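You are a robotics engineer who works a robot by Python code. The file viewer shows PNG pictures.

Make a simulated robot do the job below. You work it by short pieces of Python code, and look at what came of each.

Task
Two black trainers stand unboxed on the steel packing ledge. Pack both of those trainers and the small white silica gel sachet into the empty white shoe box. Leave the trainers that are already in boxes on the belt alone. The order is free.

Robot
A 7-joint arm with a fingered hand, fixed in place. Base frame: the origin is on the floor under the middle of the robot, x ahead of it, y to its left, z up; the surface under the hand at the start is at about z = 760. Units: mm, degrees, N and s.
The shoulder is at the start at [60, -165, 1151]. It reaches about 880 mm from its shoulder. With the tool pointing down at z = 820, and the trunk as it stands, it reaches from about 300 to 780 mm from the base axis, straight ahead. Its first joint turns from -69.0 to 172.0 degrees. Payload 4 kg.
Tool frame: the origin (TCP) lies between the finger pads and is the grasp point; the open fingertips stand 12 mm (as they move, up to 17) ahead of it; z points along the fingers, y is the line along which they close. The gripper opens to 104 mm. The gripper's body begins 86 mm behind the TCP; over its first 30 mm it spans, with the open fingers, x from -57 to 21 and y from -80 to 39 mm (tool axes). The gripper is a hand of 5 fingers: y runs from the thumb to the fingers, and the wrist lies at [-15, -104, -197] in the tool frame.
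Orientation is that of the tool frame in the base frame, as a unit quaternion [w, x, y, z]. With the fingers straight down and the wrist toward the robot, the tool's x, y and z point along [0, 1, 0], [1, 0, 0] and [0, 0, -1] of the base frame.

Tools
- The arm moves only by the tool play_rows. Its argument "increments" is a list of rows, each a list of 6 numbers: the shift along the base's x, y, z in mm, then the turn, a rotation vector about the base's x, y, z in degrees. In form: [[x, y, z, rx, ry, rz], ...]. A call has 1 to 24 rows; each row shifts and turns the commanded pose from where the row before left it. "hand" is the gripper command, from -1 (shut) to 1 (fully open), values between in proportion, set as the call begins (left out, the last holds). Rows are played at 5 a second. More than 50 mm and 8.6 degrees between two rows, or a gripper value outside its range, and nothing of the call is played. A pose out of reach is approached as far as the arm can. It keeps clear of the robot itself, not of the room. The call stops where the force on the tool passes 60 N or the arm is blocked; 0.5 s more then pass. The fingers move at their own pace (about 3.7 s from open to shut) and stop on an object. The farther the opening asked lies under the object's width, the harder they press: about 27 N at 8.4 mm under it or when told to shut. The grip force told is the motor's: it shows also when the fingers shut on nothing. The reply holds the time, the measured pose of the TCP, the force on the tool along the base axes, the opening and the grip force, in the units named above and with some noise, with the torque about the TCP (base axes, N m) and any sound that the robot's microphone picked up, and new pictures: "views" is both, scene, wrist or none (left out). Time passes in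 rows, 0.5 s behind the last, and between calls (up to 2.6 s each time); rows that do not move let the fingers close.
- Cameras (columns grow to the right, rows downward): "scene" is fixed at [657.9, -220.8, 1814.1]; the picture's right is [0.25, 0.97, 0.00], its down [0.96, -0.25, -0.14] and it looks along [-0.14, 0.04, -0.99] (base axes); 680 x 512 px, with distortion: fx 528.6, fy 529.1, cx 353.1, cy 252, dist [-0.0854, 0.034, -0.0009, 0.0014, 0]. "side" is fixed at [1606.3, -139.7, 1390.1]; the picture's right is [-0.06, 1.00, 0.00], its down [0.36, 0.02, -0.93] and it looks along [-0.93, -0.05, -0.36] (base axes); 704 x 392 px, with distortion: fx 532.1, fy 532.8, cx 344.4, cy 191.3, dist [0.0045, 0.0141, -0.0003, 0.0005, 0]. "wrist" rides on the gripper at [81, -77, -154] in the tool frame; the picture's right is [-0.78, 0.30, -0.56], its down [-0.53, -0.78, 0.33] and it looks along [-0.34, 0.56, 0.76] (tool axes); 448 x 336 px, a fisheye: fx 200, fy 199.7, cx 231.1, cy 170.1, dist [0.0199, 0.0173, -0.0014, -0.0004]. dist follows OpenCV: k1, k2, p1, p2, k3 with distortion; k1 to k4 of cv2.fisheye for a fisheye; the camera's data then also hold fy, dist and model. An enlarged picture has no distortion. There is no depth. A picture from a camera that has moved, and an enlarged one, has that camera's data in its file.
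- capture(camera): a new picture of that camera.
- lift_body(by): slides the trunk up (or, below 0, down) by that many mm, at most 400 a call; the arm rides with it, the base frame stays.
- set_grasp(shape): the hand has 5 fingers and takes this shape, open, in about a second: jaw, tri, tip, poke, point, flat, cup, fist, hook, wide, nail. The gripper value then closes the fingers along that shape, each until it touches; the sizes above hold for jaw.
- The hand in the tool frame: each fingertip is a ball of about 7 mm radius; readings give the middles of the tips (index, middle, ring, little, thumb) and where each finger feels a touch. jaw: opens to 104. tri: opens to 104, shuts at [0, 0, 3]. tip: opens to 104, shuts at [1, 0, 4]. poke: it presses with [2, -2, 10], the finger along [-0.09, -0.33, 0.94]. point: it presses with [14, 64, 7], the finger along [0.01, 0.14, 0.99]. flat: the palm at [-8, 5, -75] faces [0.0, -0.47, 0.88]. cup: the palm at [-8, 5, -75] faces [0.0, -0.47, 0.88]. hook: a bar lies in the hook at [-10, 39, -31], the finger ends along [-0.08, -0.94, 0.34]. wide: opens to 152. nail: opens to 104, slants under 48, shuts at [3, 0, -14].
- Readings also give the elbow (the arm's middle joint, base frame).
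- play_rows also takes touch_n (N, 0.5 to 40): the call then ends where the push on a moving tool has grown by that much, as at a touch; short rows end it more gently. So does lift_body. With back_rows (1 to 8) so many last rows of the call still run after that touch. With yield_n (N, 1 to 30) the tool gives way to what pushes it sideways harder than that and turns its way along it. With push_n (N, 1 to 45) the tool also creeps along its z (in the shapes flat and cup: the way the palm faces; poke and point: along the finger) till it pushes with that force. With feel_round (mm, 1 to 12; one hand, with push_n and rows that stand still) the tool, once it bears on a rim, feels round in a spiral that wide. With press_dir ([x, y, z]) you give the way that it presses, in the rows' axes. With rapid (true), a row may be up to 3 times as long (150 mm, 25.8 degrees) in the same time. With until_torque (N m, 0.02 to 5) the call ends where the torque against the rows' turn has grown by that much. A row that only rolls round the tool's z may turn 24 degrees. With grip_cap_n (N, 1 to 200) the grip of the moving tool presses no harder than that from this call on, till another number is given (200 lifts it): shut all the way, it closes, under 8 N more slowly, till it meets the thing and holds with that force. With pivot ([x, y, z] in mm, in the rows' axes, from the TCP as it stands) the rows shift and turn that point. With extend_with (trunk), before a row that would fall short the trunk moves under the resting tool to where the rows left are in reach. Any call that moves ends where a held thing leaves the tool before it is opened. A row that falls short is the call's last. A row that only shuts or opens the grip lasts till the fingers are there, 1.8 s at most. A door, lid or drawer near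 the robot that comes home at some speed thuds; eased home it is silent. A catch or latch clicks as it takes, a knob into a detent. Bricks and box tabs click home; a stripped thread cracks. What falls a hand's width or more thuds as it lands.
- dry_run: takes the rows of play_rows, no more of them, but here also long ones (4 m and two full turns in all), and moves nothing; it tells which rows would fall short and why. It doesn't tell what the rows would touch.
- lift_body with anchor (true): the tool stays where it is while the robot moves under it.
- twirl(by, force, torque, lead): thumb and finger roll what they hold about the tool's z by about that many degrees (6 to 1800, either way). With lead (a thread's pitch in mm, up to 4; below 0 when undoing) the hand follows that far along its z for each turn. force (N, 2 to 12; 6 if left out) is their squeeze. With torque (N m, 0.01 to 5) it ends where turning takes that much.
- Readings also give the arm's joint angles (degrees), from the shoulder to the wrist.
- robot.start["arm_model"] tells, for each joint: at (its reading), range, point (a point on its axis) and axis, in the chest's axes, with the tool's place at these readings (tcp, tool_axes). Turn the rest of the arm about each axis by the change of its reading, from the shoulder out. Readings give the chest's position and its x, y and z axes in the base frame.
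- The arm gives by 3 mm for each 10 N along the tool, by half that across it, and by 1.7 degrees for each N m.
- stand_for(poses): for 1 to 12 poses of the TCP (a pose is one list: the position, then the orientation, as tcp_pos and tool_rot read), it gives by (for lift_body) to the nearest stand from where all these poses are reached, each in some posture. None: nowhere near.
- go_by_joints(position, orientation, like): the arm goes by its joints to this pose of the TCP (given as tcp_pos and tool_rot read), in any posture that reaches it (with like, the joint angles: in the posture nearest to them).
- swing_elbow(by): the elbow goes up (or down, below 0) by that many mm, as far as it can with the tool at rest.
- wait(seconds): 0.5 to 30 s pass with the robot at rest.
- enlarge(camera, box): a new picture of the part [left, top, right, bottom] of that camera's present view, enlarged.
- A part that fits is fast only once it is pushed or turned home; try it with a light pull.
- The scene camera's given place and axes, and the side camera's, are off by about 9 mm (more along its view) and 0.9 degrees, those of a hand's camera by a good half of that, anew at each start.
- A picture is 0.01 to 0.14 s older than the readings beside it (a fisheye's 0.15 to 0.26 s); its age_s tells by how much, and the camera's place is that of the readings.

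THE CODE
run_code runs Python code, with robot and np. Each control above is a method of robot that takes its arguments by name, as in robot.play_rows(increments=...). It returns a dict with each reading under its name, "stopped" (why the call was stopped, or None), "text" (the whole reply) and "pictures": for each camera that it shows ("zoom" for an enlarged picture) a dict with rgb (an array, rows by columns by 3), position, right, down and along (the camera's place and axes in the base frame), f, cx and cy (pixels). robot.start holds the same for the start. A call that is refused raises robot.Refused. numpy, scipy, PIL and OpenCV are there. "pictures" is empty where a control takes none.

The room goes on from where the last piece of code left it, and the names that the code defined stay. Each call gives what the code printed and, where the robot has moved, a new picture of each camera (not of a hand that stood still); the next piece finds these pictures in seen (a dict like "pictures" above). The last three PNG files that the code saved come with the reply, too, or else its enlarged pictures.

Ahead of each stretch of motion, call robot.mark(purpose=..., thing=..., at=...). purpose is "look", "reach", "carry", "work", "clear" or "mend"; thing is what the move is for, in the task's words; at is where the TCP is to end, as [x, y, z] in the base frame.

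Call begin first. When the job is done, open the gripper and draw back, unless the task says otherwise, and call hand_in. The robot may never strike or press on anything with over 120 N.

Request:
begin()

```text
The code runs in /workdir/runs/start0.
time_s: 0.0
tcp_pos: [511.1, -80.7, 1068.7]
tool_rot: [-0.002, 0.707, 0.707, 0.0]
force: [-0.9, 0.4, -0.3]
ft_torque: [0.01, -0.01, -0.02]
grip_width: 103.8
grasp_force: 0.1
shape: jaw
fingertips: [[6.1, 57.5, 3.3], [-11.0, 58.8, 4.1], [-27.9, 59.5, 0.7], [-42.7, 57.0, -19.7], [-0.6, -58.3, 2.5]]
joint angles: [97.7, 44.7, -77.1, 119.2, -112.0, 92.7, -108.4]
elbow: [312.2, -389.4, 1193.0]
trunk travel left (down, up): [-646.0, 264.0]
chest position: [3.2, -2.0, 1151.5]
chest axes: [[1.0, -0.0002, -0.0025], [0.0002, 1.0, 0.0024], [0.0025, -0.0024, 1.0]]
at 0 s; pictures: scene, wrist, side
```

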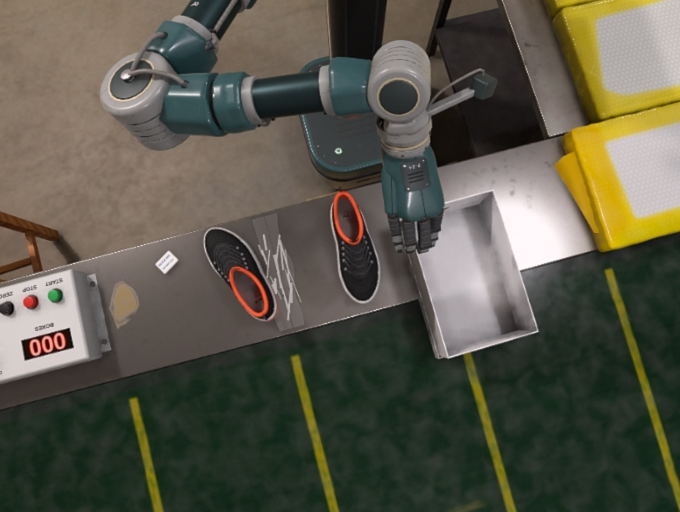

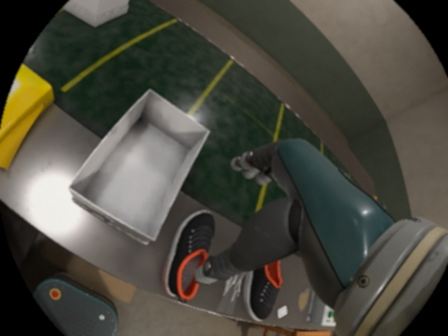

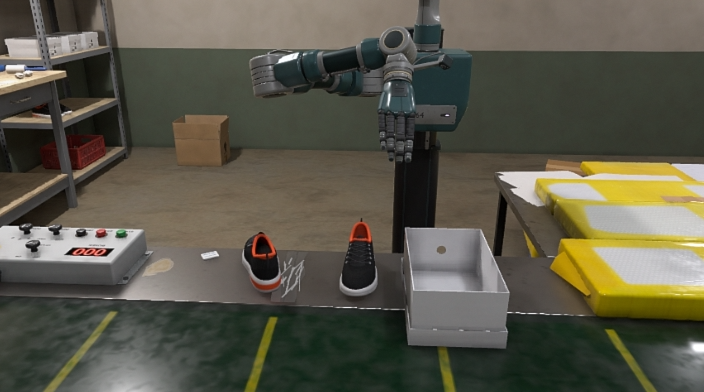

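```python
print(robot.start.keys())
print(robot.start['arm_model'])
for k,p in robot.start['pictures'].items():
    print(k,{a:b for a,b in p.items() if a!='rgb'})
from PIL import Image
Z={}
def zoom(cam,box,name):
    r=robot.enlarge(camera=cam,box=box)
    p=r['pictures']['zoom']; Z[name]=p
    Image.fromarray(p['rgb']).save(name+'.png')
    print(name,p['rgb'].shape,{a:b for a,b in p.items() if a!='rgb'})
    return p
zoom('scene',[140,195,320,335],'s_L');
zoom('scene',[290,175,450,315],'s_R');
zoom('scene',[380,175,560,375],'s_box');
```

```text
dict_keys(['stopped', 'text', 'time_s', 'tcp_pos', 'tool_rot', 'force', 'ft_torque', 'grip_width', 'grasp_force', 'shape', 'fingertips', 'joint angles', 'elbow', 'trunk travel left (down, up)', 'chest position', 'chest axes', 'pictures', 'arm_model'])
{'at': [97.71, 44.66, -77.11, 119.16, -111.99, 92.73, -108.4], 'range': [[-66.0, 170.0], [-23.0, 147.0], [-147.0, 147.0], [2.0, 144.0], [-164.0, 164.0], [-115.0, 115.0], [-172.0, 172.0]], 'point': [[57.1, -92.2, 0.3], [57.1, -162.2, 0.4], [129.0, -233.9, 10.5], [309.6, -387.2, 40.3], [351.1, -295.6, 68.2], [399.6, -89.2, 117.2], [432.8, -89.4, 73.4]], 'axis': [[0.0, -1.0, 0.0024], [0.1367, -0.0024, -0.9906], [0.7046, -0.7027, 0.0989], [-0.2886, -0.1564, 0.9446], [0.2228, 0.9485, 0.2251], [-0.7554, 0.3139, -0.5752], [0.6049, -0.0034, -0.7963]], 'slides': [False, False, False, False, False, False, False], 'tcp': [504.8, -75.0, -79.7], 'tool_axes': [[0.0006, 1.0, -0.0038], [1.0, -0.0006, 0.0039], [0.0039, -0.0038, -1.0]]}
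scene {'position': array([ 657.9, -220.8, 1814.1]), 'right': array([0.2516, 0.9678, 0.    ]), 'down': array([ 0.9584, -0.2491, -0.1395]), 'along': array([-0.135 ,  0.0351, -0.9902]), 'f': 528.6, 'cx': 353.1, 'cy': 252.0, 'fy': 529.1, 'dist': array([-0.0854,  0.034 , -0.0009,  0.0014,  0.    ]), 'model': 'radial', 'age_s': 0.049}
wrist {'position': array([4.3410e+02, 6.0000e-01, 1.2234e+03]), 'right': array([ 0.2949, -0.7775,  0.5556]), 'down': array([-0.7781, -0.5328, -0.3326]), 'along': array([ 0.5546, -0.3342, -0.762 ]), 'f': 200.0, 'cx': 231.1, 'cy': 170.1, 'fy': 199.7, 'dist': array([ 0.0199,  0.0173, -0.0014, -0.0004]), 'model': 'fisheye', 'age_s': 0.258}
side {'position': array([1606.3, -139.7, 1390.1]), 'right': array([-0.0579,  0.9983,  0.    ]), 'down': array([ 0.3577,  0.0207, -0.9336]), 'along': array([-0.932 , -0.0541, -0.3583]), 'f': 532.1, 'cx': 344.4, 'cy': 191.3, 'fy': 532.8, 'dist': array([ 0.0045,  0.0141, -0.0003,  0.0005,  0.    ]), 'model': 'radial', 'age_s': 0.024}
s_L (513, 680, 3) {'position': array([ 657.9, -220.8, 1814.1]), 'right': array([0.2516, 0.9678, 0.    ]), 'down': array([ 0.9584, -0.2491, -0.1395]), 'along': array([-0.135 ,  0.0351, -0.9902]), 'f': 1909.0, 'cx': 791.3, 'cy': 208.3, 'age_s': 0.049}
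s_R (513, 680, 3) {'position': array([ 657.9, -220.8, 1814.1]), 'right': array([0.2516, 0.9678, 0.    ]), 'down': array([ 0.9584, -0.2491, -0.1395]), 'along': array([-0.135 ,  0.0351, -0.9902]), 'f': 1931.7, 'cx': 278.0, 'cy': 282.0, 'age_s': 0.049}
s_box (513, 680, 3) {'position': array([ 657.9, -220.8, 1814.1]), 'right': array([0.2516, 0.9678, 0.    ]), 'down': array([ 0.9584, -0.2491, -0.1395]), 'along': array([-0.135 ,  0.0351, -0.9902]), 'f': 1337.7, 'cx': 40.1, 'cy': 196.8, 'age_s': 0.049}
at 0 s; pictures: s_L.png, s_R.png, s_box.png
```

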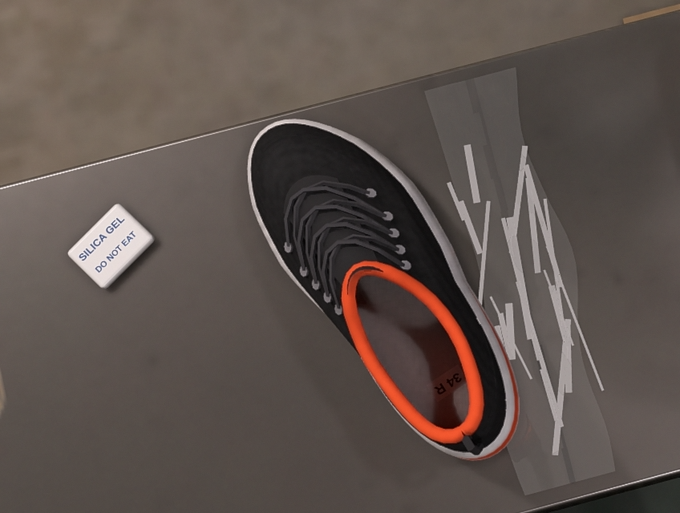

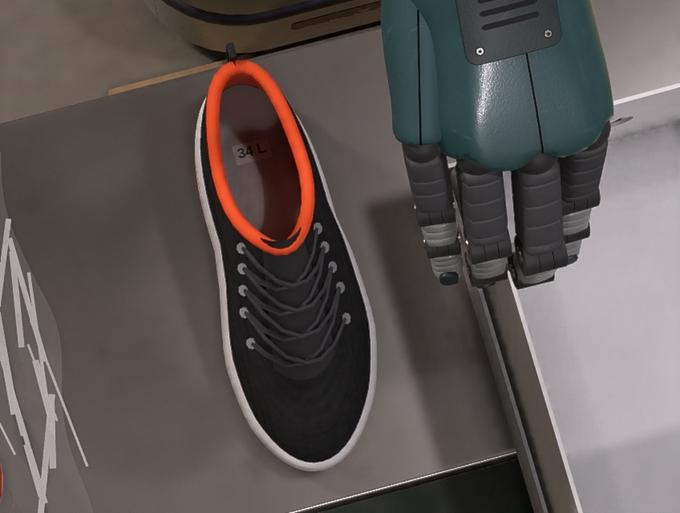

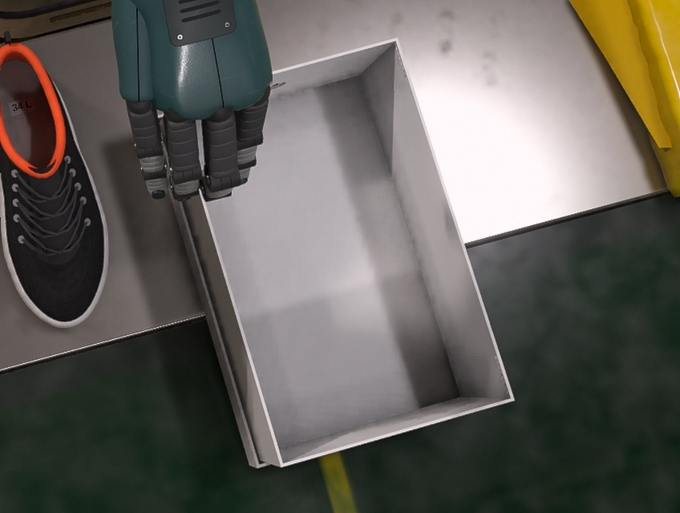

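```python
zoom('side',[185,215,325,305],'d_L');
zoom('side',[310,205,430,305],'d_R');
zoom('side',[380,210,540,360],'d_box');
```

```text
d_L (390, 704, 3) {'position': array([1606.3, -139.7, 1390.1]), 'right': array([-0.0579,  0.9983,  0.    ]), 'down': array([ 0.3577,  0.0207, -0.9336]), 'along': array([-0.932 , -0.0541, -0.3583]), 'f': 2310.9, 'cx': 740.1, 'cy': -103.0, 'age_s': 0.024}
d_R (390, 704, 3) {'position': array([1606.3, -139.7, 1390.1]), 'right': array([-0.0579,  0.9983,  0.    ]), 'down': array([ 0.3577,  0.0207, -0.9336]), 'along': array([-0.932 , -0.0541, -0.3583]), 'f': 2079.8, 'cx': 251.9, 'cy': -53.6, 'age_s': 0.024}
d_box (390, 704, 3) {'position': array([1606.3, -139.7, 1390.1]), 'right': array([-0.0579,  0.9983,  0.    ]), 'down': array([ 0.3577,  0.0207, -0.9336]), 'along': array([-0.932 , -0.0541, -0.3583]), 'f': 1387.3, 'cx': 50.9, 'cy': -48.7, 'age_s': 0.024}
at 0 s; pictures: d_L.png, d_R.png, d_box.png
```

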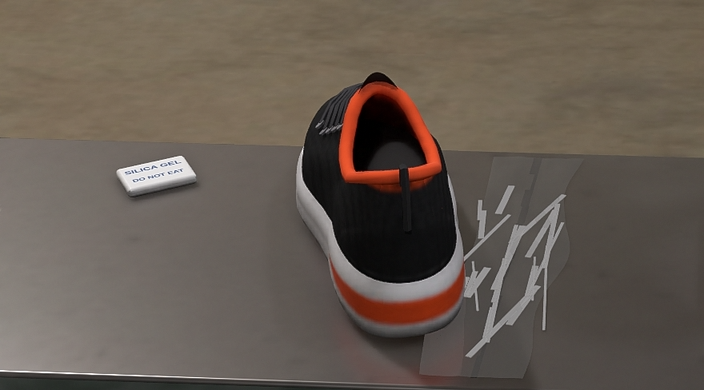

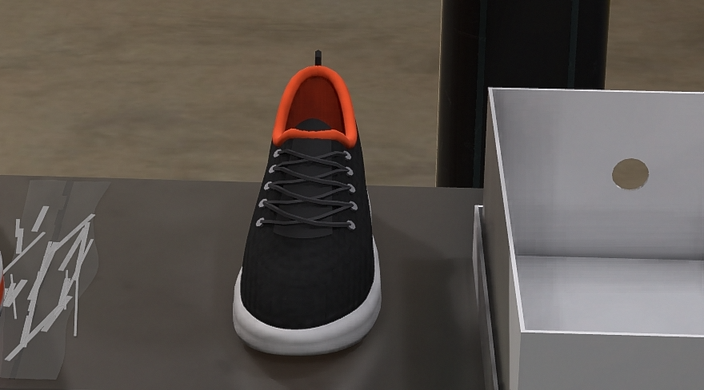

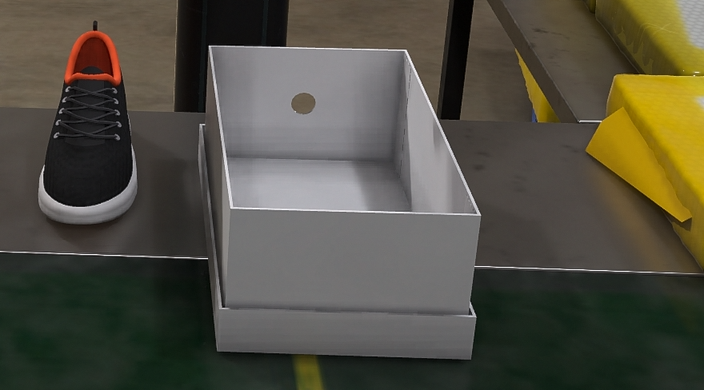

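```python
zoom('side',[330,20,480,175],'d_hand');
zoom('wrist',[50,70,250,260],'w_box');
zoom('wrist',[140,180,340,336],'w_shoe');
```

```text
d_hand (390, 704, 3) {'position': array([1606.3, -139.7, 1390.1]), 'right': array([-0.0579,  0.9983,  0.    ]), 'down': array([ 0.3577,  0.0207, -0.9336]), 'along': array([-0.932 , -0.0541, -0.3583]), 'f': 1342.9, 'cx': 199.2, 'cy': 431.3, 'age_s': 0.024}
w_box (448, 448, 3) {'position': array([4.3410e+02, 6.0000e-01, 1.2234e+03]), 'right': array([ 0.2949, -0.7775,  0.5556]), 'down': array([-0.7781, -0.5328, -0.3326]), 'along': array([ 0.5546, -0.3342, -0.762 ]), 'f': 305.9, 'cx': 416.4, 'cy': 238.0, 'age_s': 0.258}
w_shoe (448, 448, 3) {'position': array([4.3410e+02, 6.0000e-01, 1.2234e+03]), 'right': array([ 0.2949, -0.7775,  0.5556]), 'down': array([-0.7781, -0.5328, -0.3326]), 'along': array([ 0.5546, -0.3342, -0.762 ]), 'f': 315.4, 'cx': 199.5, 'cy': 26.6, 'age_s': 0.258}
at 0 s; pictures: d_hand.png, w_box.png, w_shoe.png
```

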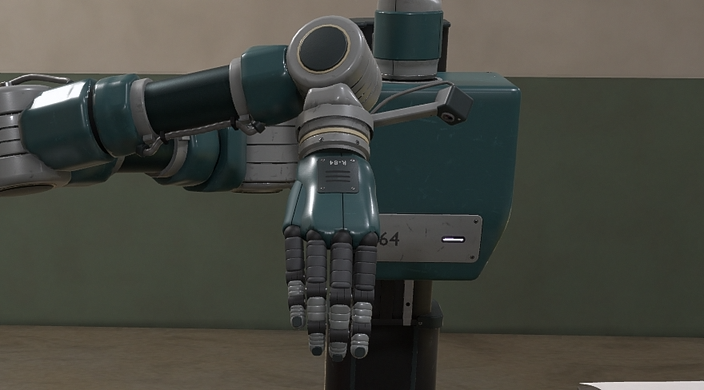

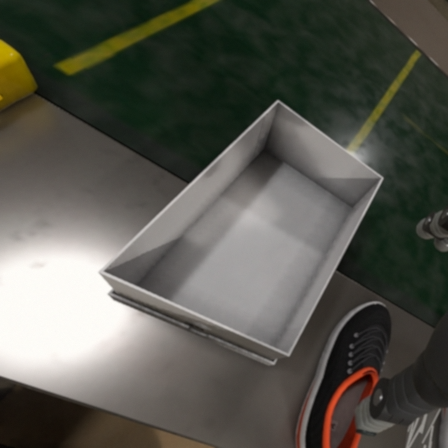

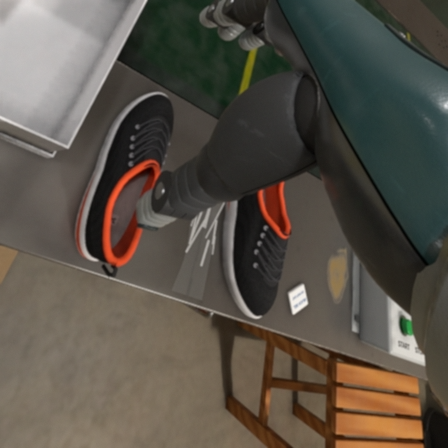

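```python
import cv2
np.set_printoptions(precision=1,suppress=True,linewidth=150)
def ray(p,u,v):
    d=p['right']*(u-p['cx'])/p['f']+p['down']*(v-p['cy'])/p.get('fy',p['f'])+p['along']
    return np.array(p['position'],float),d/np.linalg.norm(d)
def atz(p,u,v,z):
    o,d=ray(p,u,v); return o+d*(z-o[2])/d[2]
def tri(*obs):
    A=np.zeros((3,3));b=np.zeros(3);R=[]
    for n,u,v in obs:
        o,d=ray(Z[n],u,v);M=np.eye(3)-np.outer(d,d);A+=M;b+=M@o;R.append((o,M))
    X=np.linalg.solve(A,b)
    return X,np.array([np.linalg.norm(M@(X-o)) for o,M in R])
P={
'box_nl':[('s_box',396,40),('d_box',406,50),('w_box',101,272)],
'box_fl':[('s_box',513,400),('d_box',480,214),('w_box',278,101)],
'box_fr':[('s_box',280,466),('d_box',231,208),('w_box',382,178)],
'box_nr':[('d_box',209,46),('w_box',287,355)],
'lid_fr':[('s_box',252,467),('d_box',220,307)],
'sach':[('s_L',111,245),('d_L',156,171),('w_shoe',298,298)],
'tabL':[('s_R',231,45),('d_R',318,52),('w_shoe',113,272)],
'tabR':[('s_L',469,441),('d_L',404,169)],
'eyeL1':[('s_R',251,344),('d_R',260,223)],
'eyeL2':[('s_R',346,318),('d_R',352,226)],
'eyeL3':[('s_R',241,248),('d_R',277,153)],
'eyeL4':[('s_R',318,228),('d_R',350,156)],
}
for k,v in P.items(): print(k,*tri(*v))
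for n,pts in {'s_L':[(5,186),(250,122),(600,490)],'d_L':[(5,139),(690,157),(5,374),(400,385)],'s_R':[(515,453)],'s_box':[(470,243),(665,190)],'d_box':[(5,253),(200,258),(480,268),(700,274)]}.items():
    for u,v in pts: print(n,atz(Z[n],u,v,760))
```

```text
box_nl [479.2 102.6 867.7] [10.5  6.6  4.5]
box_fl [750.8 104.7 868.6] [7.8 6.9 1.3]
box_fr [751.8 -67.2 868.1] [6.5 5.6 1.9]
box_nr [475.9 -64.8 868.4] [0.6 0.6]
lid_fr [756.9 -74.2 789.9] [7.6 7.6]
sach [ 429.2 -552.3  757.1] [9.7 3.7 7.3]
tabL [ 396.3 -172.2  851.1] [8.7 5.1 4.8]
tabR [ 599.7 -368.1  855.7] [3.6 3.6]
eyeL1 [ 549.1 -201.8  813.2] [5.4 5.4]
eyeL2 [ 548.3 -149.6  812.3] [6. 6.]
eyeL3 [ 502.2 -194.5  834.7] [5.6 5.6]
eyeL4 [ 501.9 -152.4  833.6] [6.7 6.7]
s_L [ 391.5 -605.3  760. ]
s_L [ 390.4 -465.1  760. ]
s_L [ 638.3 -323.7  760. ]
d_L [ 395.9 -650.2  760. ]
d_L [ 395.3 -239.5  760. ]
d_L [ 646.  -559.8  760. ]
d_L [ 644.4 -362.8  760. ]
s_R [637.6 -82.2 760. ]
s_box [635.6 136.8 760. ]
s_box [634.1 299.6 760. ]
d_box [ 649.6 -232.5  760. ]
d_box [647.7 -75.2 760. ]
d_box [648.9 146.3 760. ]
d_box [647.3 317.8 760. ]
at 0 s; pictures: none, as the robot has not moved
```

```python
zoom('side',[365,115,430,170],'d_tips');
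zoom('scene',[370,190,470,270],'s_tips');
zoom('wrist',[170,120,310,300],'w_tips');
from scipy.spatial.transform import Rotation as Rot
def q2R(q): return Rot.from_quat([q[1],q[2],q[3],q[0]]).as_matrix()
def R2q(R):
    q=Rot.from_matrix(R).as_quat(); return [q[3],q[0],q[1],q[2]]
def proj(p,X):
    X=np.atleast_2d(X)-p['position']; z=X@p['along']
    return np.c_[p['cx']+p['f']*(X@p['right'])/z,p['cy']+p.get('fy',p['f'])*(X@p['down'])/z]
s=robot.start
tips=np.array(s['tcp_pos'])+np.array(s['fingertips'])@q2R(s['tool_rot']).T
print(tips)
for n in ['d_tips','s_tips','w_tips']:
    im=Z[n]['rgb'].copy()
    uv=proj(Z[n],tips);print(n,uv)
    for (u,v),t in zip(uv,tips): cv2.circle(im,(int(u),int(v)),int(7*Z[n]['f']/((t-Z[n]['position'])@Z[n]['along'])),(255,255,0),1)
    Image.fromarray(im).resize((im.shape[1]*2,im.shape[0]*2),Image.LANCZOS).save(n+'_o.png')
```

```text
d_tips (390, 704, 3) {'position': array([1606.3, -139.7, 1390.1]), 'right': array([-0.1,  1. ,  0. ]), 'down': array([ 0.4,  0. , -0.9]), 'along': array([-0.9, -0.1, -0.4]), 'f': 3784.2, 'cx': -25.6, 'cy': 541.7, 'age_s': 0.024}
s_tips (513, 680, 3) {'position': array([ 657.9, -220.8, 1814.1]), 'right': array([0.3, 1. , 0. ]), 'down': array([ 1. , -0.2, -0.1]), 'along': array([-0.1,  0. , -1. ]), 'f': 3379.3, 'cx': -89.1, 'cy': 397.5, 'age_s': 0.049}
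w_tips (448, 448, 3) {'position': array([ 434.1,    0.6, 1223.4]), 'right': array([ 0.3, -0.8,  0.6]), 'down': array([-0.8, -0.5, -0.3]), 'along': array([ 0.6, -0.3, -0.8]), 'f': 421.2, 'cx': 199.0, 'cy': 113.3, 'age_s': 0.258}
[[ 568.6  -74.6 1065.3]
 [ 569.9  -91.7 1064.4]
 [ 570.6 -108.6 1067.8]
 [ 568.2 -123.5 1088.1]
 [ 452.8  -81.3 1066.4]]
d_tips [[412.7 308.5]
 [352.6 311.6]
 [293.6 300.1]
 [243.1 228.1]
 [372.9 194. ]]
s_tips [[ 441.1  319.3]
 [ 368.8  344.4]
 [ 298.7  363.9]
 [ 240.5  356.2]
 [ 275.5 -157.8]]
w_tips [[218.6  90.4]
 [242.5 106.6]
 [269.6 120.1]
 [316.  126.4]
 [150.7 330.9]]
at 0 s; pictures: d_tips_o.png, s_tips_o.png, w_tips_o.png
```

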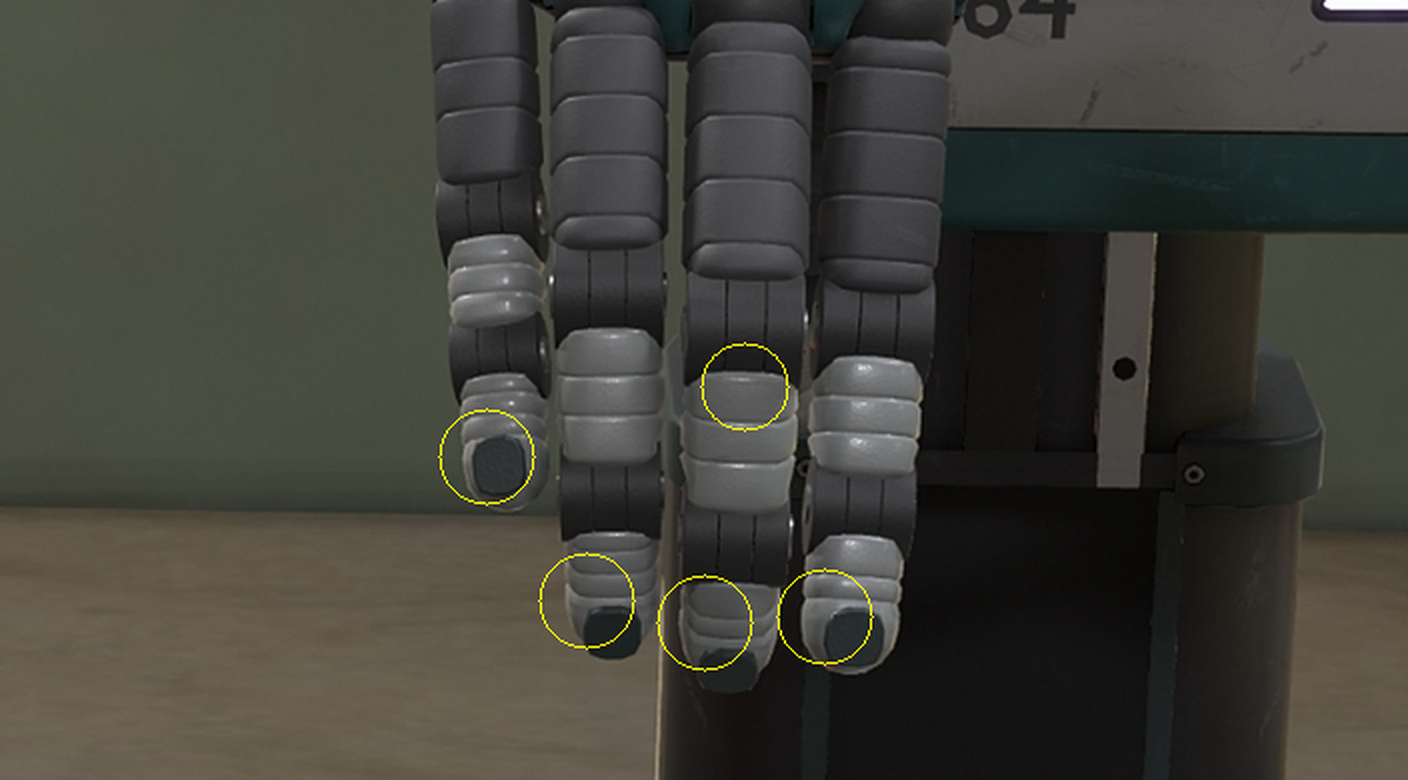

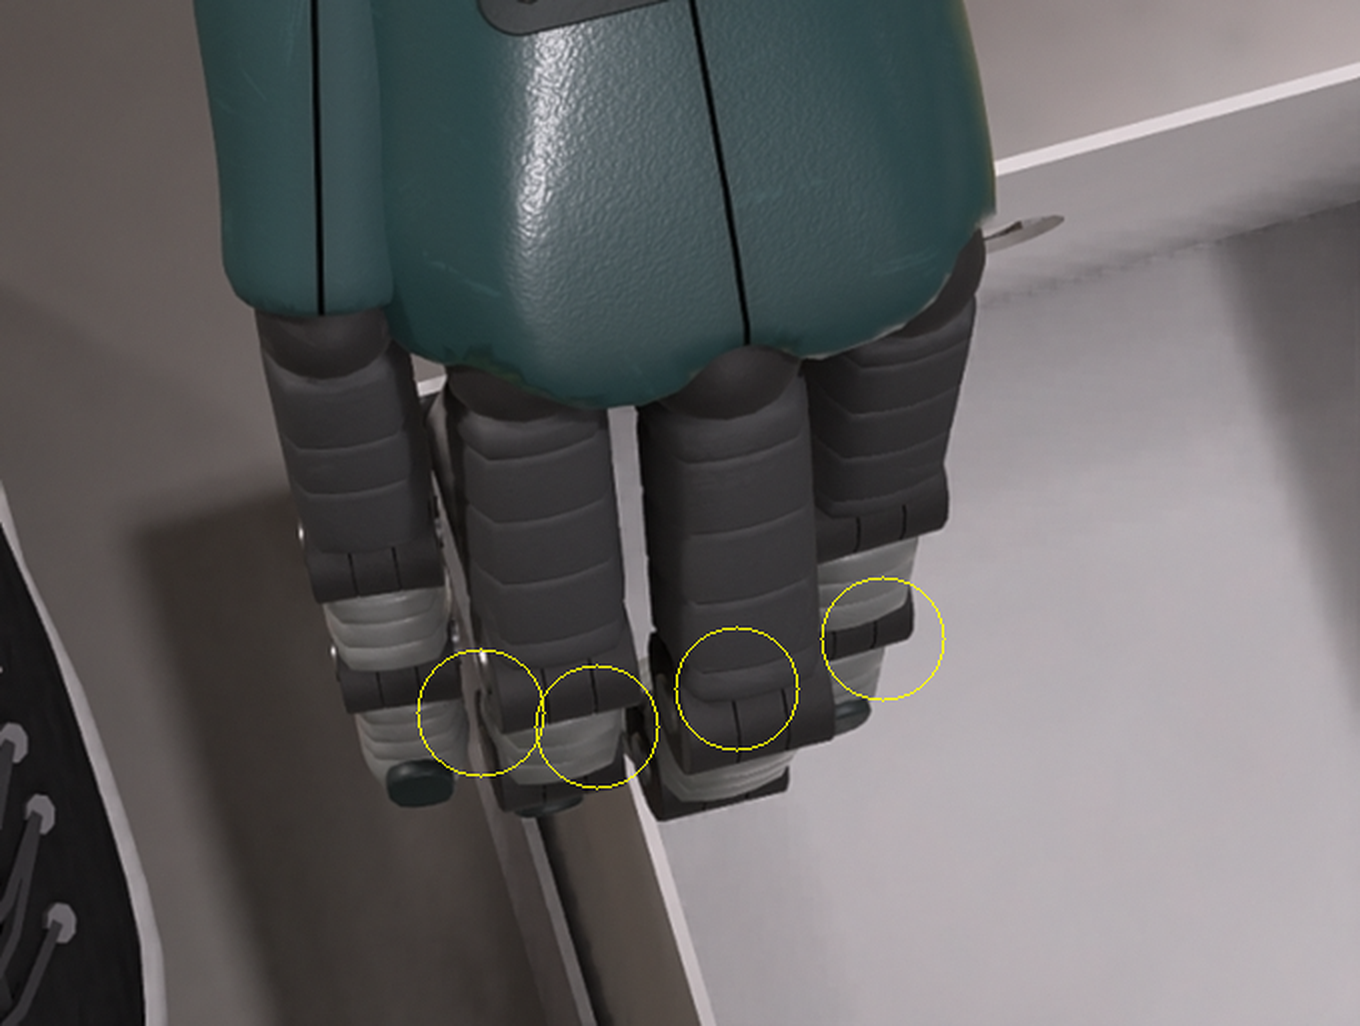

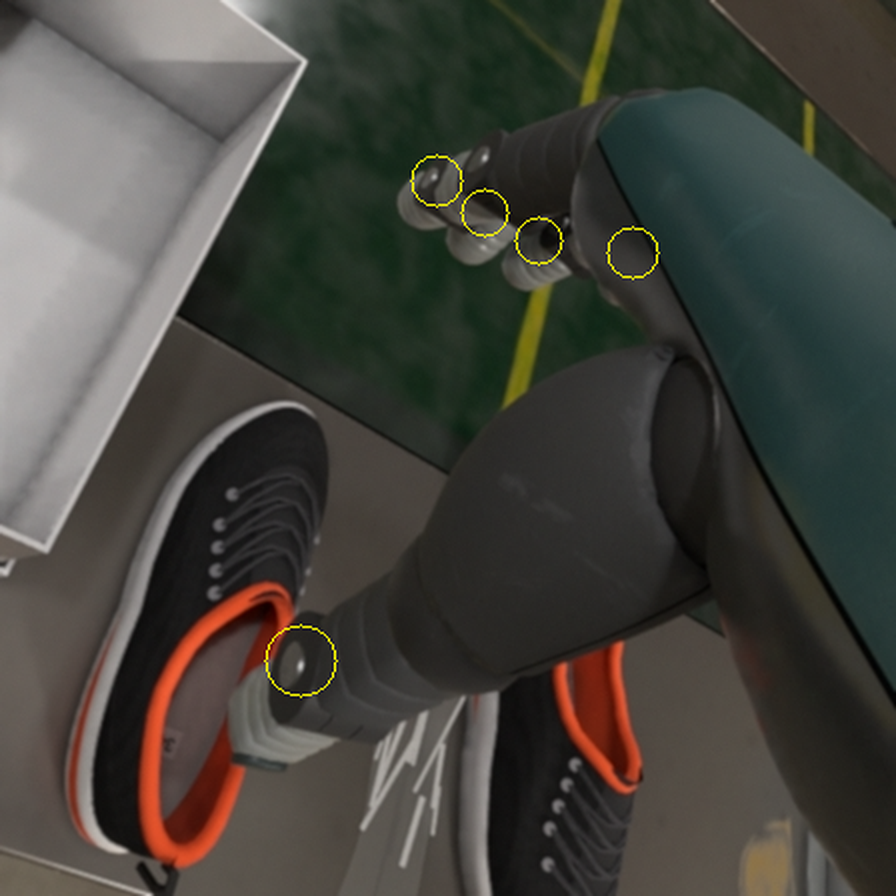

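```python
from scipy.optimize import least_squares
camof=lambda n:{'s':'scene','d':'side','w':'wrist'}[n[0]]
P['eyeL2'].append(('w_tips',232/2,494/2)); P['eyeL4'].append(('w_tips',214/2,593/2))
P['box_fr'].append(('w_tips',305/2,62/2)); P['box_nr'].append(('w_tips',47/2,551/2))
P['eyeR1']=[('s_L',371,192),('w_tips',547/2,865/2)]
P['eyeR5']=[('s_L',406,265),('w_tips',574/2,765/2)]
P['lid_nr']=[('d_box',200,125),('w_box',275,363)]
K=[(tips[0],'d_tips',425,312.5,1.5),(tips[1],'d_tips',363.5,320,1.5),(tips[2],'d_tips',305,305,1.5),(tips[3],'d_tips',252,232.5,1.5),
(tips[3],'s_tips',207.5,371,1.5),(tips[0],'s_tips',413,334,2),(tips[2],'s_tips',270,379,2),
(tips[0],'w_tips',211.5,102,1.5),(tips[1],'w_tips',235.5,120,1.5),(tips[2],'w_tips',263,134,1.5),(tips[4],'w_tips',132,360,3)]
CN=['scene','side','wrist']
def corr(p,c):
    B=np.c_[p['right'],p['down'],p['along']]
    U,_,Vt=np.linalg.svd(B);B=U@Vt
    q=dict(p);q['position']=np.array(p['position'])+B@c[:3]
    B2=B@Rot.from_rotvec(np.radians(c[3:6])).as_matrix()
    q['right'],q['down'],q['along']=B2.T
    return q
def BA(extra=None):
    names=list(P)
    x0=np.r_[np.zeros(18),np.concatenate([tri(*P[k])[0] for k in names])]
    def res(x):
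        C={c:x[6*i:6*i+6] for i,c in enumerate(CN)}
        cams={}
        def cam(n):
            if n not in cams: cams[n]=corr(Z[n],C[camof(n)])
            return cams[n]
        r=[]
        for c,sp,sr in [('scene',7,.6),('side',7,.6),('wrist',4,.35)]:
            r+=list(C[c][:3]/np.array([sp,sp,sp*1.5]))+list(C[c][3:]/sr)
        X=dict(zip(names,x[18:].reshape(-1,3)))
        def e(Xp,n,u,v,s):
            p=cam(n);d=(Xp-p['position'])@p['along']
            return list((proj(p,Xp)[0]-[u,v])*d/p['f']/s)
        for k in names:
            for n,u,v in P[k]: r+=e(X[k],n,u,v,1.5 if n[0]=='w' else 1.0)
        for Xp,n,u,v,s in K: r+=e(Xp,n,u,v,s)
        zs=np.array([X[k][2] for k in ['box_nl','box_fl','box_fr','box_nr']]); r+=list((zs-zs.mean())/1.0)
        if extra: r+=extra(X,cam)
        return np.array(r)
    o=least_squares(res,x0)
    C={c:o.x[6*i:6*i+6] for i,c in enumerate(CN)}
    X=dict(zip(names,o.x[18:].reshape(-1,3)))
    return C,X,o
C,X,o=BA()
with np.printoptions(precision=2): print(C)
print(o.cost,o.fun)
for k in X: print(k,X[k])
```

```text
{'scene': array([ 0.27, -1.5 , -8.98,  0.16,  0.45,  0.34]), 'side': array([-4.03,  1.11, 11.47,  0.19,  0.09,  0.17]), 'wrist': array([ 3.94, -5.29,  3.98,  0.32,  0.06, -0.42])}
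12.0337080836484 [ 0.  -0.2 -0.9  0.3  0.7  0.6 -0.6  0.2  1.1  0.3  0.2  0.3  1.  -1.3  0.7  0.9  0.2 -1.2  0.3  0.1 -0.3 -0.2 -0.1  0.1 -0.5  0.   0.3  0.  -0.1
 -0.1  0.1 -0.2  0.6  0.2  0.8  0.4  0.1  0.2  0.3  0.   0.9  0.4 -0.5 -0.2  1.3 -0.4 -1.4  0.2 -0.2 -0.2  0.3  0.3  0.4 -0.2  0.2  0.8  0.3  0.
  0.3  1.1 -0.4  0.2  0.4  0.  -0.2  0.1  0.2 -0.  -0.   0.2 -0.2 -0.2 -0.4  0.  -0.1  0.   0.1 -0.   0.4 -0.  -0.9 -0.2 -0.7 -0.3 -0.2 -0.3 -0.
 -0.5 -0.3 -0.4 -0.1 -0.6 -0.1 -0.  -0.1 -0.1 -0.1  0.2  0.1 -0.6 -0.1  0.1  0.2  0.   0.2  0.  -0.8 -0.1 -0.4 -0.1 -0.2  0.2 -0.1 -0.3 -0.  -0.4
  0.5 -0.8 -0.2  0.1  0.1 -0.1]
box_nl [483.2 102.  875.5]
box_fl [752.4 104.1 875.8]
box_fr [753.6 -66.3 875.7]
box_nr [484.1 -68.1 875.6]
lid_fr [757.  -72.8 796.5]
sach [ 435.6 -544.7  768.8]
tabL [ 401.8 -169.9  860.4]
tabR [ 597.8 -365.   859.6]
eyeL1 [ 547.9 -198.8  817.8]
eyeL2 [ 547.6 -146.9  817.3]
eyeL3 [ 500.7 -191.4  838.8]
eyeL4 [ 500.8 -149.6  838.1]
eyeR1 [ 453.9 -390.   819.7]
eyeR5 [ 499.8 -377.9  839.6]
lid_nr [480.5 -73.3 795.9]
at 0 s; pictures: none, as the robot has not moved
```

```python
def cz(n): return corr(Z[n],C[camof(n)])
def tric(*obs):
    A=np.zeros((3,3));b=np.zeros(3);R=[]
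    for n,u,v in obs:
        o,d=ray(cz(n),u,v);M=np.eye(3)-np.outer(d,d);A+=M;b+=M@o;R.append((o,M))
    X=np.linalg.solve(A,b)
    return X,np.array([np.linalg.norm(M@(X-o)) for o,M in R])
def zoom(cam,box,name,sc=1):
    r=robot.enlarge(camera=cam,box=[int(b) for b in box])
    p=r['pictures']['zoom']; Z[name]=p
    im=Image.fromarray(p['rgb']); im.resize((im.width*sc,im.height*sc),Image.LANCZOS).save(name+'.png')
    return p
for z in (755,760,765):
  print(z)
  for n,pts in {'s_L':[(5,186),(250,122),(600,490)],'d_L':[(5,139),(690,157),(5,374),(400,385)],'s_R':[(515,453)],'s_box':[(470,243),(665,190)],'d_box':[(5,253),(200,258),(480,268),(700,274),(217,351),(471,359)]}.items():
    print(n,[atz(cz(n),u,v,z)[:2] for u,v in pts])
zoom('scene',[145,242,190,282],'s_sach',2)
zoom('side',[190,243,230,268],'d_sach',2)
zoom('side',[230,225,300,300],'d_shR',2);
```

```text
755
s_L [array([ 384.7, -599.5]), array([ 384.3, -458. ]), array([ 636.1, -316.6])]
d_L [array([ 372.8, -657.2]), array([ 375.3, -243.1]), array([ 626.8, -566.1]), array([ 626.4, -367.6])]
s_R [array([637.1, -71.9])]
s_box [array([636.5, 150.9]), array([636.1, 316.9])]
d_box [array([ 632.5, -236.5]), array([631.5, -78.5]), array([634.2, 143.8]), array([633.6, 315.5]), array([751.6, -71.6]), array([751.3, 110.4])]
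760
s_L [array([ 386. , -597.7]), array([ 385.6, -456.9]), array([ 636.2, -316.2])]
d_L [array([ 382.5, -653.1]), array([ 385. , -242.3]), array([ 634.5, -562.7]), array([ 634.1, -365.8])]
s_R [array([637.2, -72.6])]
s_box [array([636.6, 149.1]), array([636.2, 314.4])]
d_box [array([ 640.1, -235.8]), array([639.2, -79.1]), array([641.8, 141.5]), array([641.2, 311.8]), array([758.3, -72.2]), array([758. , 108.4])]
765
s_L [array([ 387.3, -595.9]), array([ 386.9, -455.7]), array([ 636.3, -315.7])]
d_L [array([ 392.2, -649. ]), array([ 394.6, -241.5]), array([ 642.2, -559.4]), array([ 641.8, -364.1])]
s_R [array([637.3, -73.3])]
s_box [array([636.7, 147.4]), array([636.3, 311.8])]
d_box [array([ 647.8, -235. ]), array([646.8, -79.6]), array([649.4, 139.2]), array([648.9, 308.2]), array([765. , -72.8]), array([764.7, 106.4])]
at 0 s; pictures: s_sach.png, d_sach.png, d_shR.png
```

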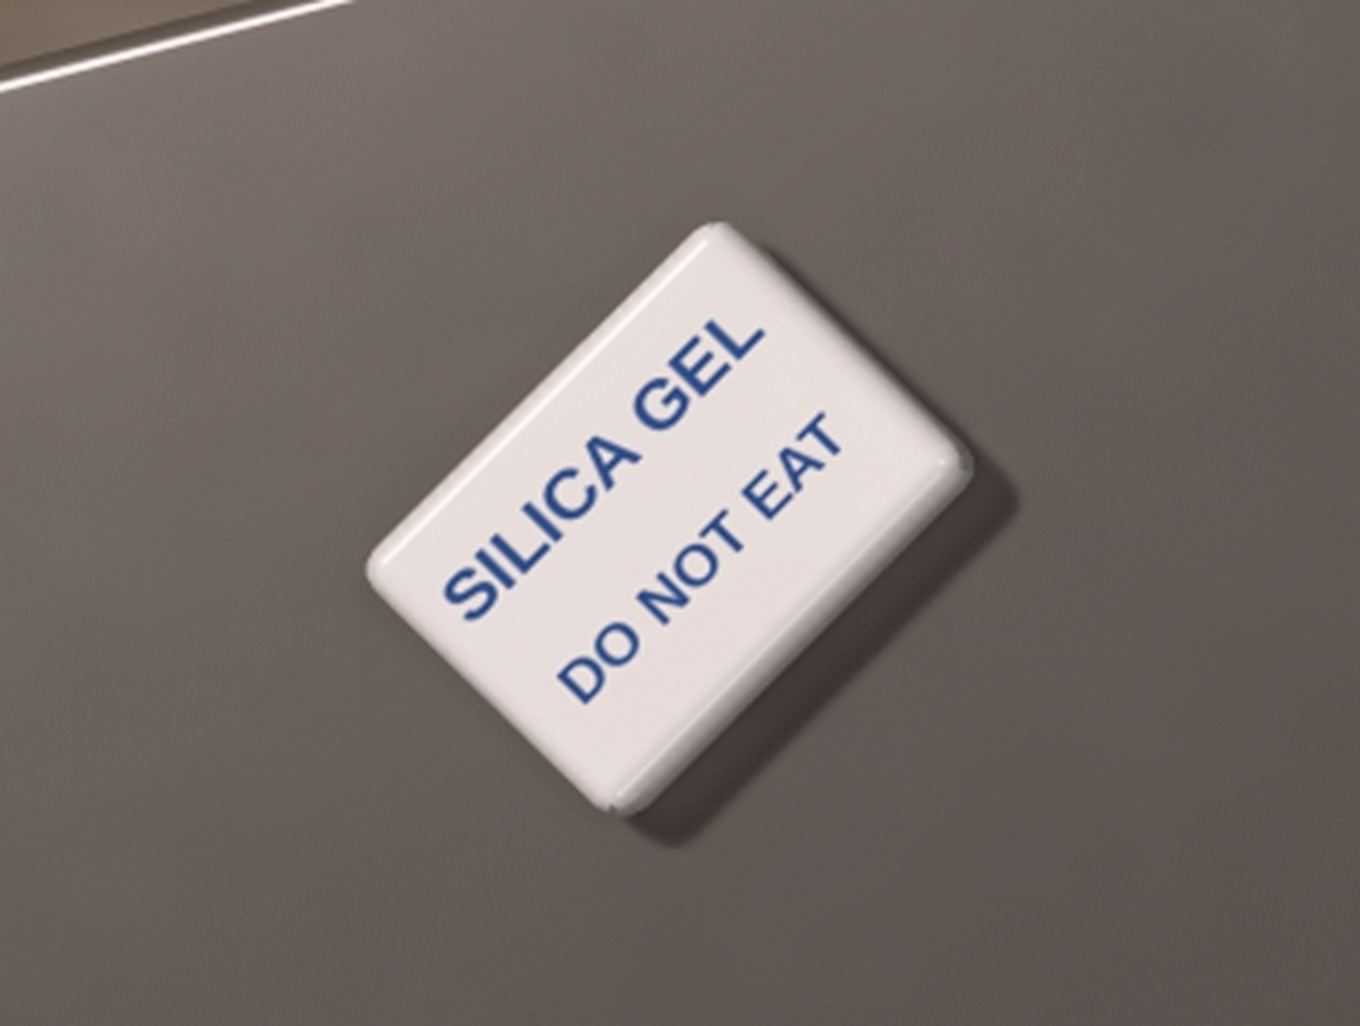

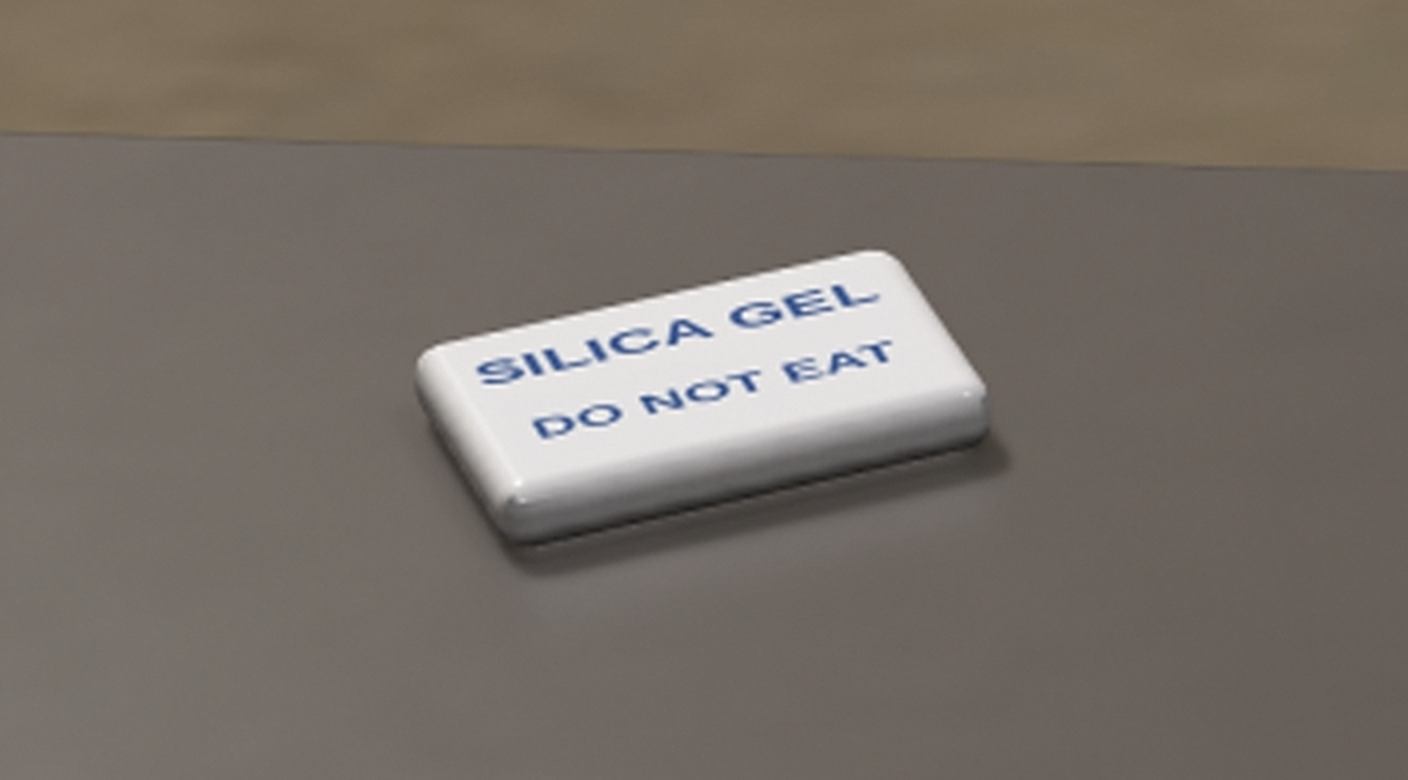

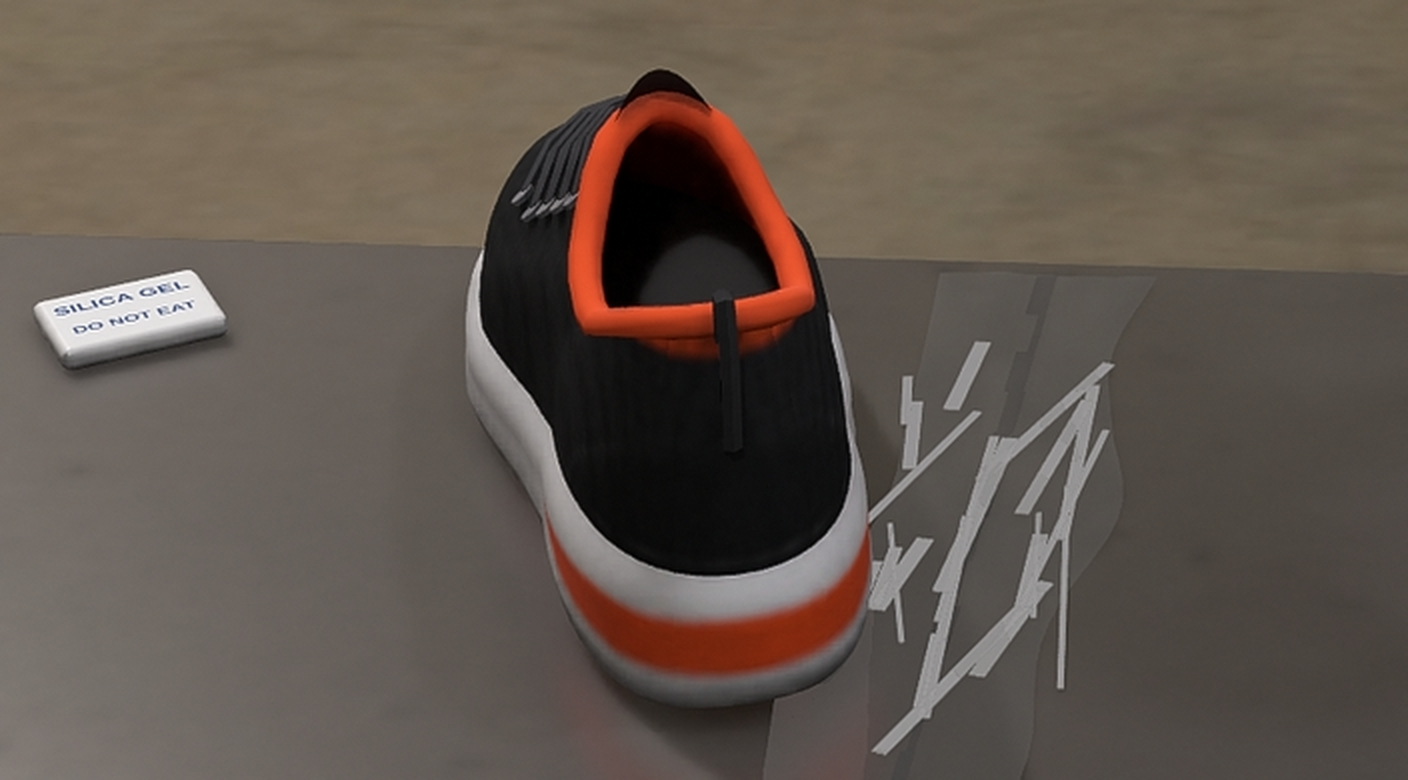

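```python
for a,b in [((765,331),(880,296)),((586,703),(547,438)),((556,677),(532,421)),((828,412),(892,342))]:
    print(tric(('s_sach',a[0]/2,a[1]/2),('d_sach',b[0]/2,b[1]/2)))
sc=np.array([atz(cz('s_sach'),u/2,v/2,764) for u,v in [(360,570),(718,213),(982,466),(622,826)]]);print(sc,sc.mean(0),np.linalg.norm(sc-np.roll(sc,1,0),axis=1))
d=sc[1]-sc[0]+sc[2]-sc[3];print(np.degrees(np.arctan2(d[1],d[0])))
def ortho(n,org,yaw,z,ur,vr,s=4,name=None,grid=20,p=None):
    # u along yaw (to the right in picture), v left of it (up in picture)
    p=p or cz(n);c,sn=np.cos(np.radians(yaw)),np.sin(np.radians(yaw))
    U,V=np.meshgrid(np.arange(ur[0],ur[1],1/s),np.arange(vr[1],vr[0],-1/s))
    W=np.c_[(org[0]+c*U-sn*V).ravel(),(org[1]+sn*U+c*V).ravel(),np.full(U.size,z)]
    uv=proj(p,W).astype(np.float32)
    im=cv2.remap(p['rgb'],uv[:,0].reshape(U.shape),uv[:,1].reshape(U.shape),cv2.INTER_CUBIC)
    im=(255*(im/255.)**.7).astype(np.uint8)
    ov=im.copy()
    for u in range(int(np.ceil(ur[0]/grid))*grid,int(ur[1]),grid):
        x=int((u-ur[0])*s);cv2.line(ov,(x,0),(x,im.shape[0]),(0,255,255),1)
    for v in range(int(np.ceil(vr[0]/grid))*grid,int(vr[1]),grid):
        y=int((vr[1]-v)*s);cv2.line(ov,(0,y),(im.shape[1],y),(0,255,255),1)
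    im=cv2.addWeighted(im,.7,ov,.3,0)
    for u in range(int(np.ceil(ur[0]/grid))*grid,int(ur[1]),grid): cv2.putText(im,str(u),(int((u-ur[0])*s)+2,12),0,.42,(255,255,0),1)
    for v in range(int(np.ceil(vr[0]/grid))*grid,int(vr[1]),grid): cv2.putText(im,str(v),(2,int((vr[1]-v)*s)-2),0,.42,(255,255,0),1)
    if name: Image.fromarray(im).save(name+'.png')
    return im
ortho('s_R',(0,0),0,785,(380,650),(-240,-110),name='oL')
ortho('s_L',(597.8,-365),197,785,(-20,250),(-65,65),name='oR');
```

```text
(array([ 423.7, -533.9,  768.8]), array([0.2, 0.2]))
(array([ 449.1, -553.7,  768.8]), array([0.3, 0.3]))
(array([ 446.5, -555.6,  768.9]), array([0.2, 0.2]))
(array([ 431.3, -530.7,  768.7]), array([0.1, 0.1]))
[[ 433.2 -570.6  764. ]
 [ 412.4 -537.2  764. ]
 [ 437.7 -521.2  764. ]
 [ 458.5 -554.8  764. ]] [ 435.5 -546.   764. ] [29.8 39.3 29.9 39.5]
121.79668603563721
at 0 s; pictures: oL.png, oR.png
```

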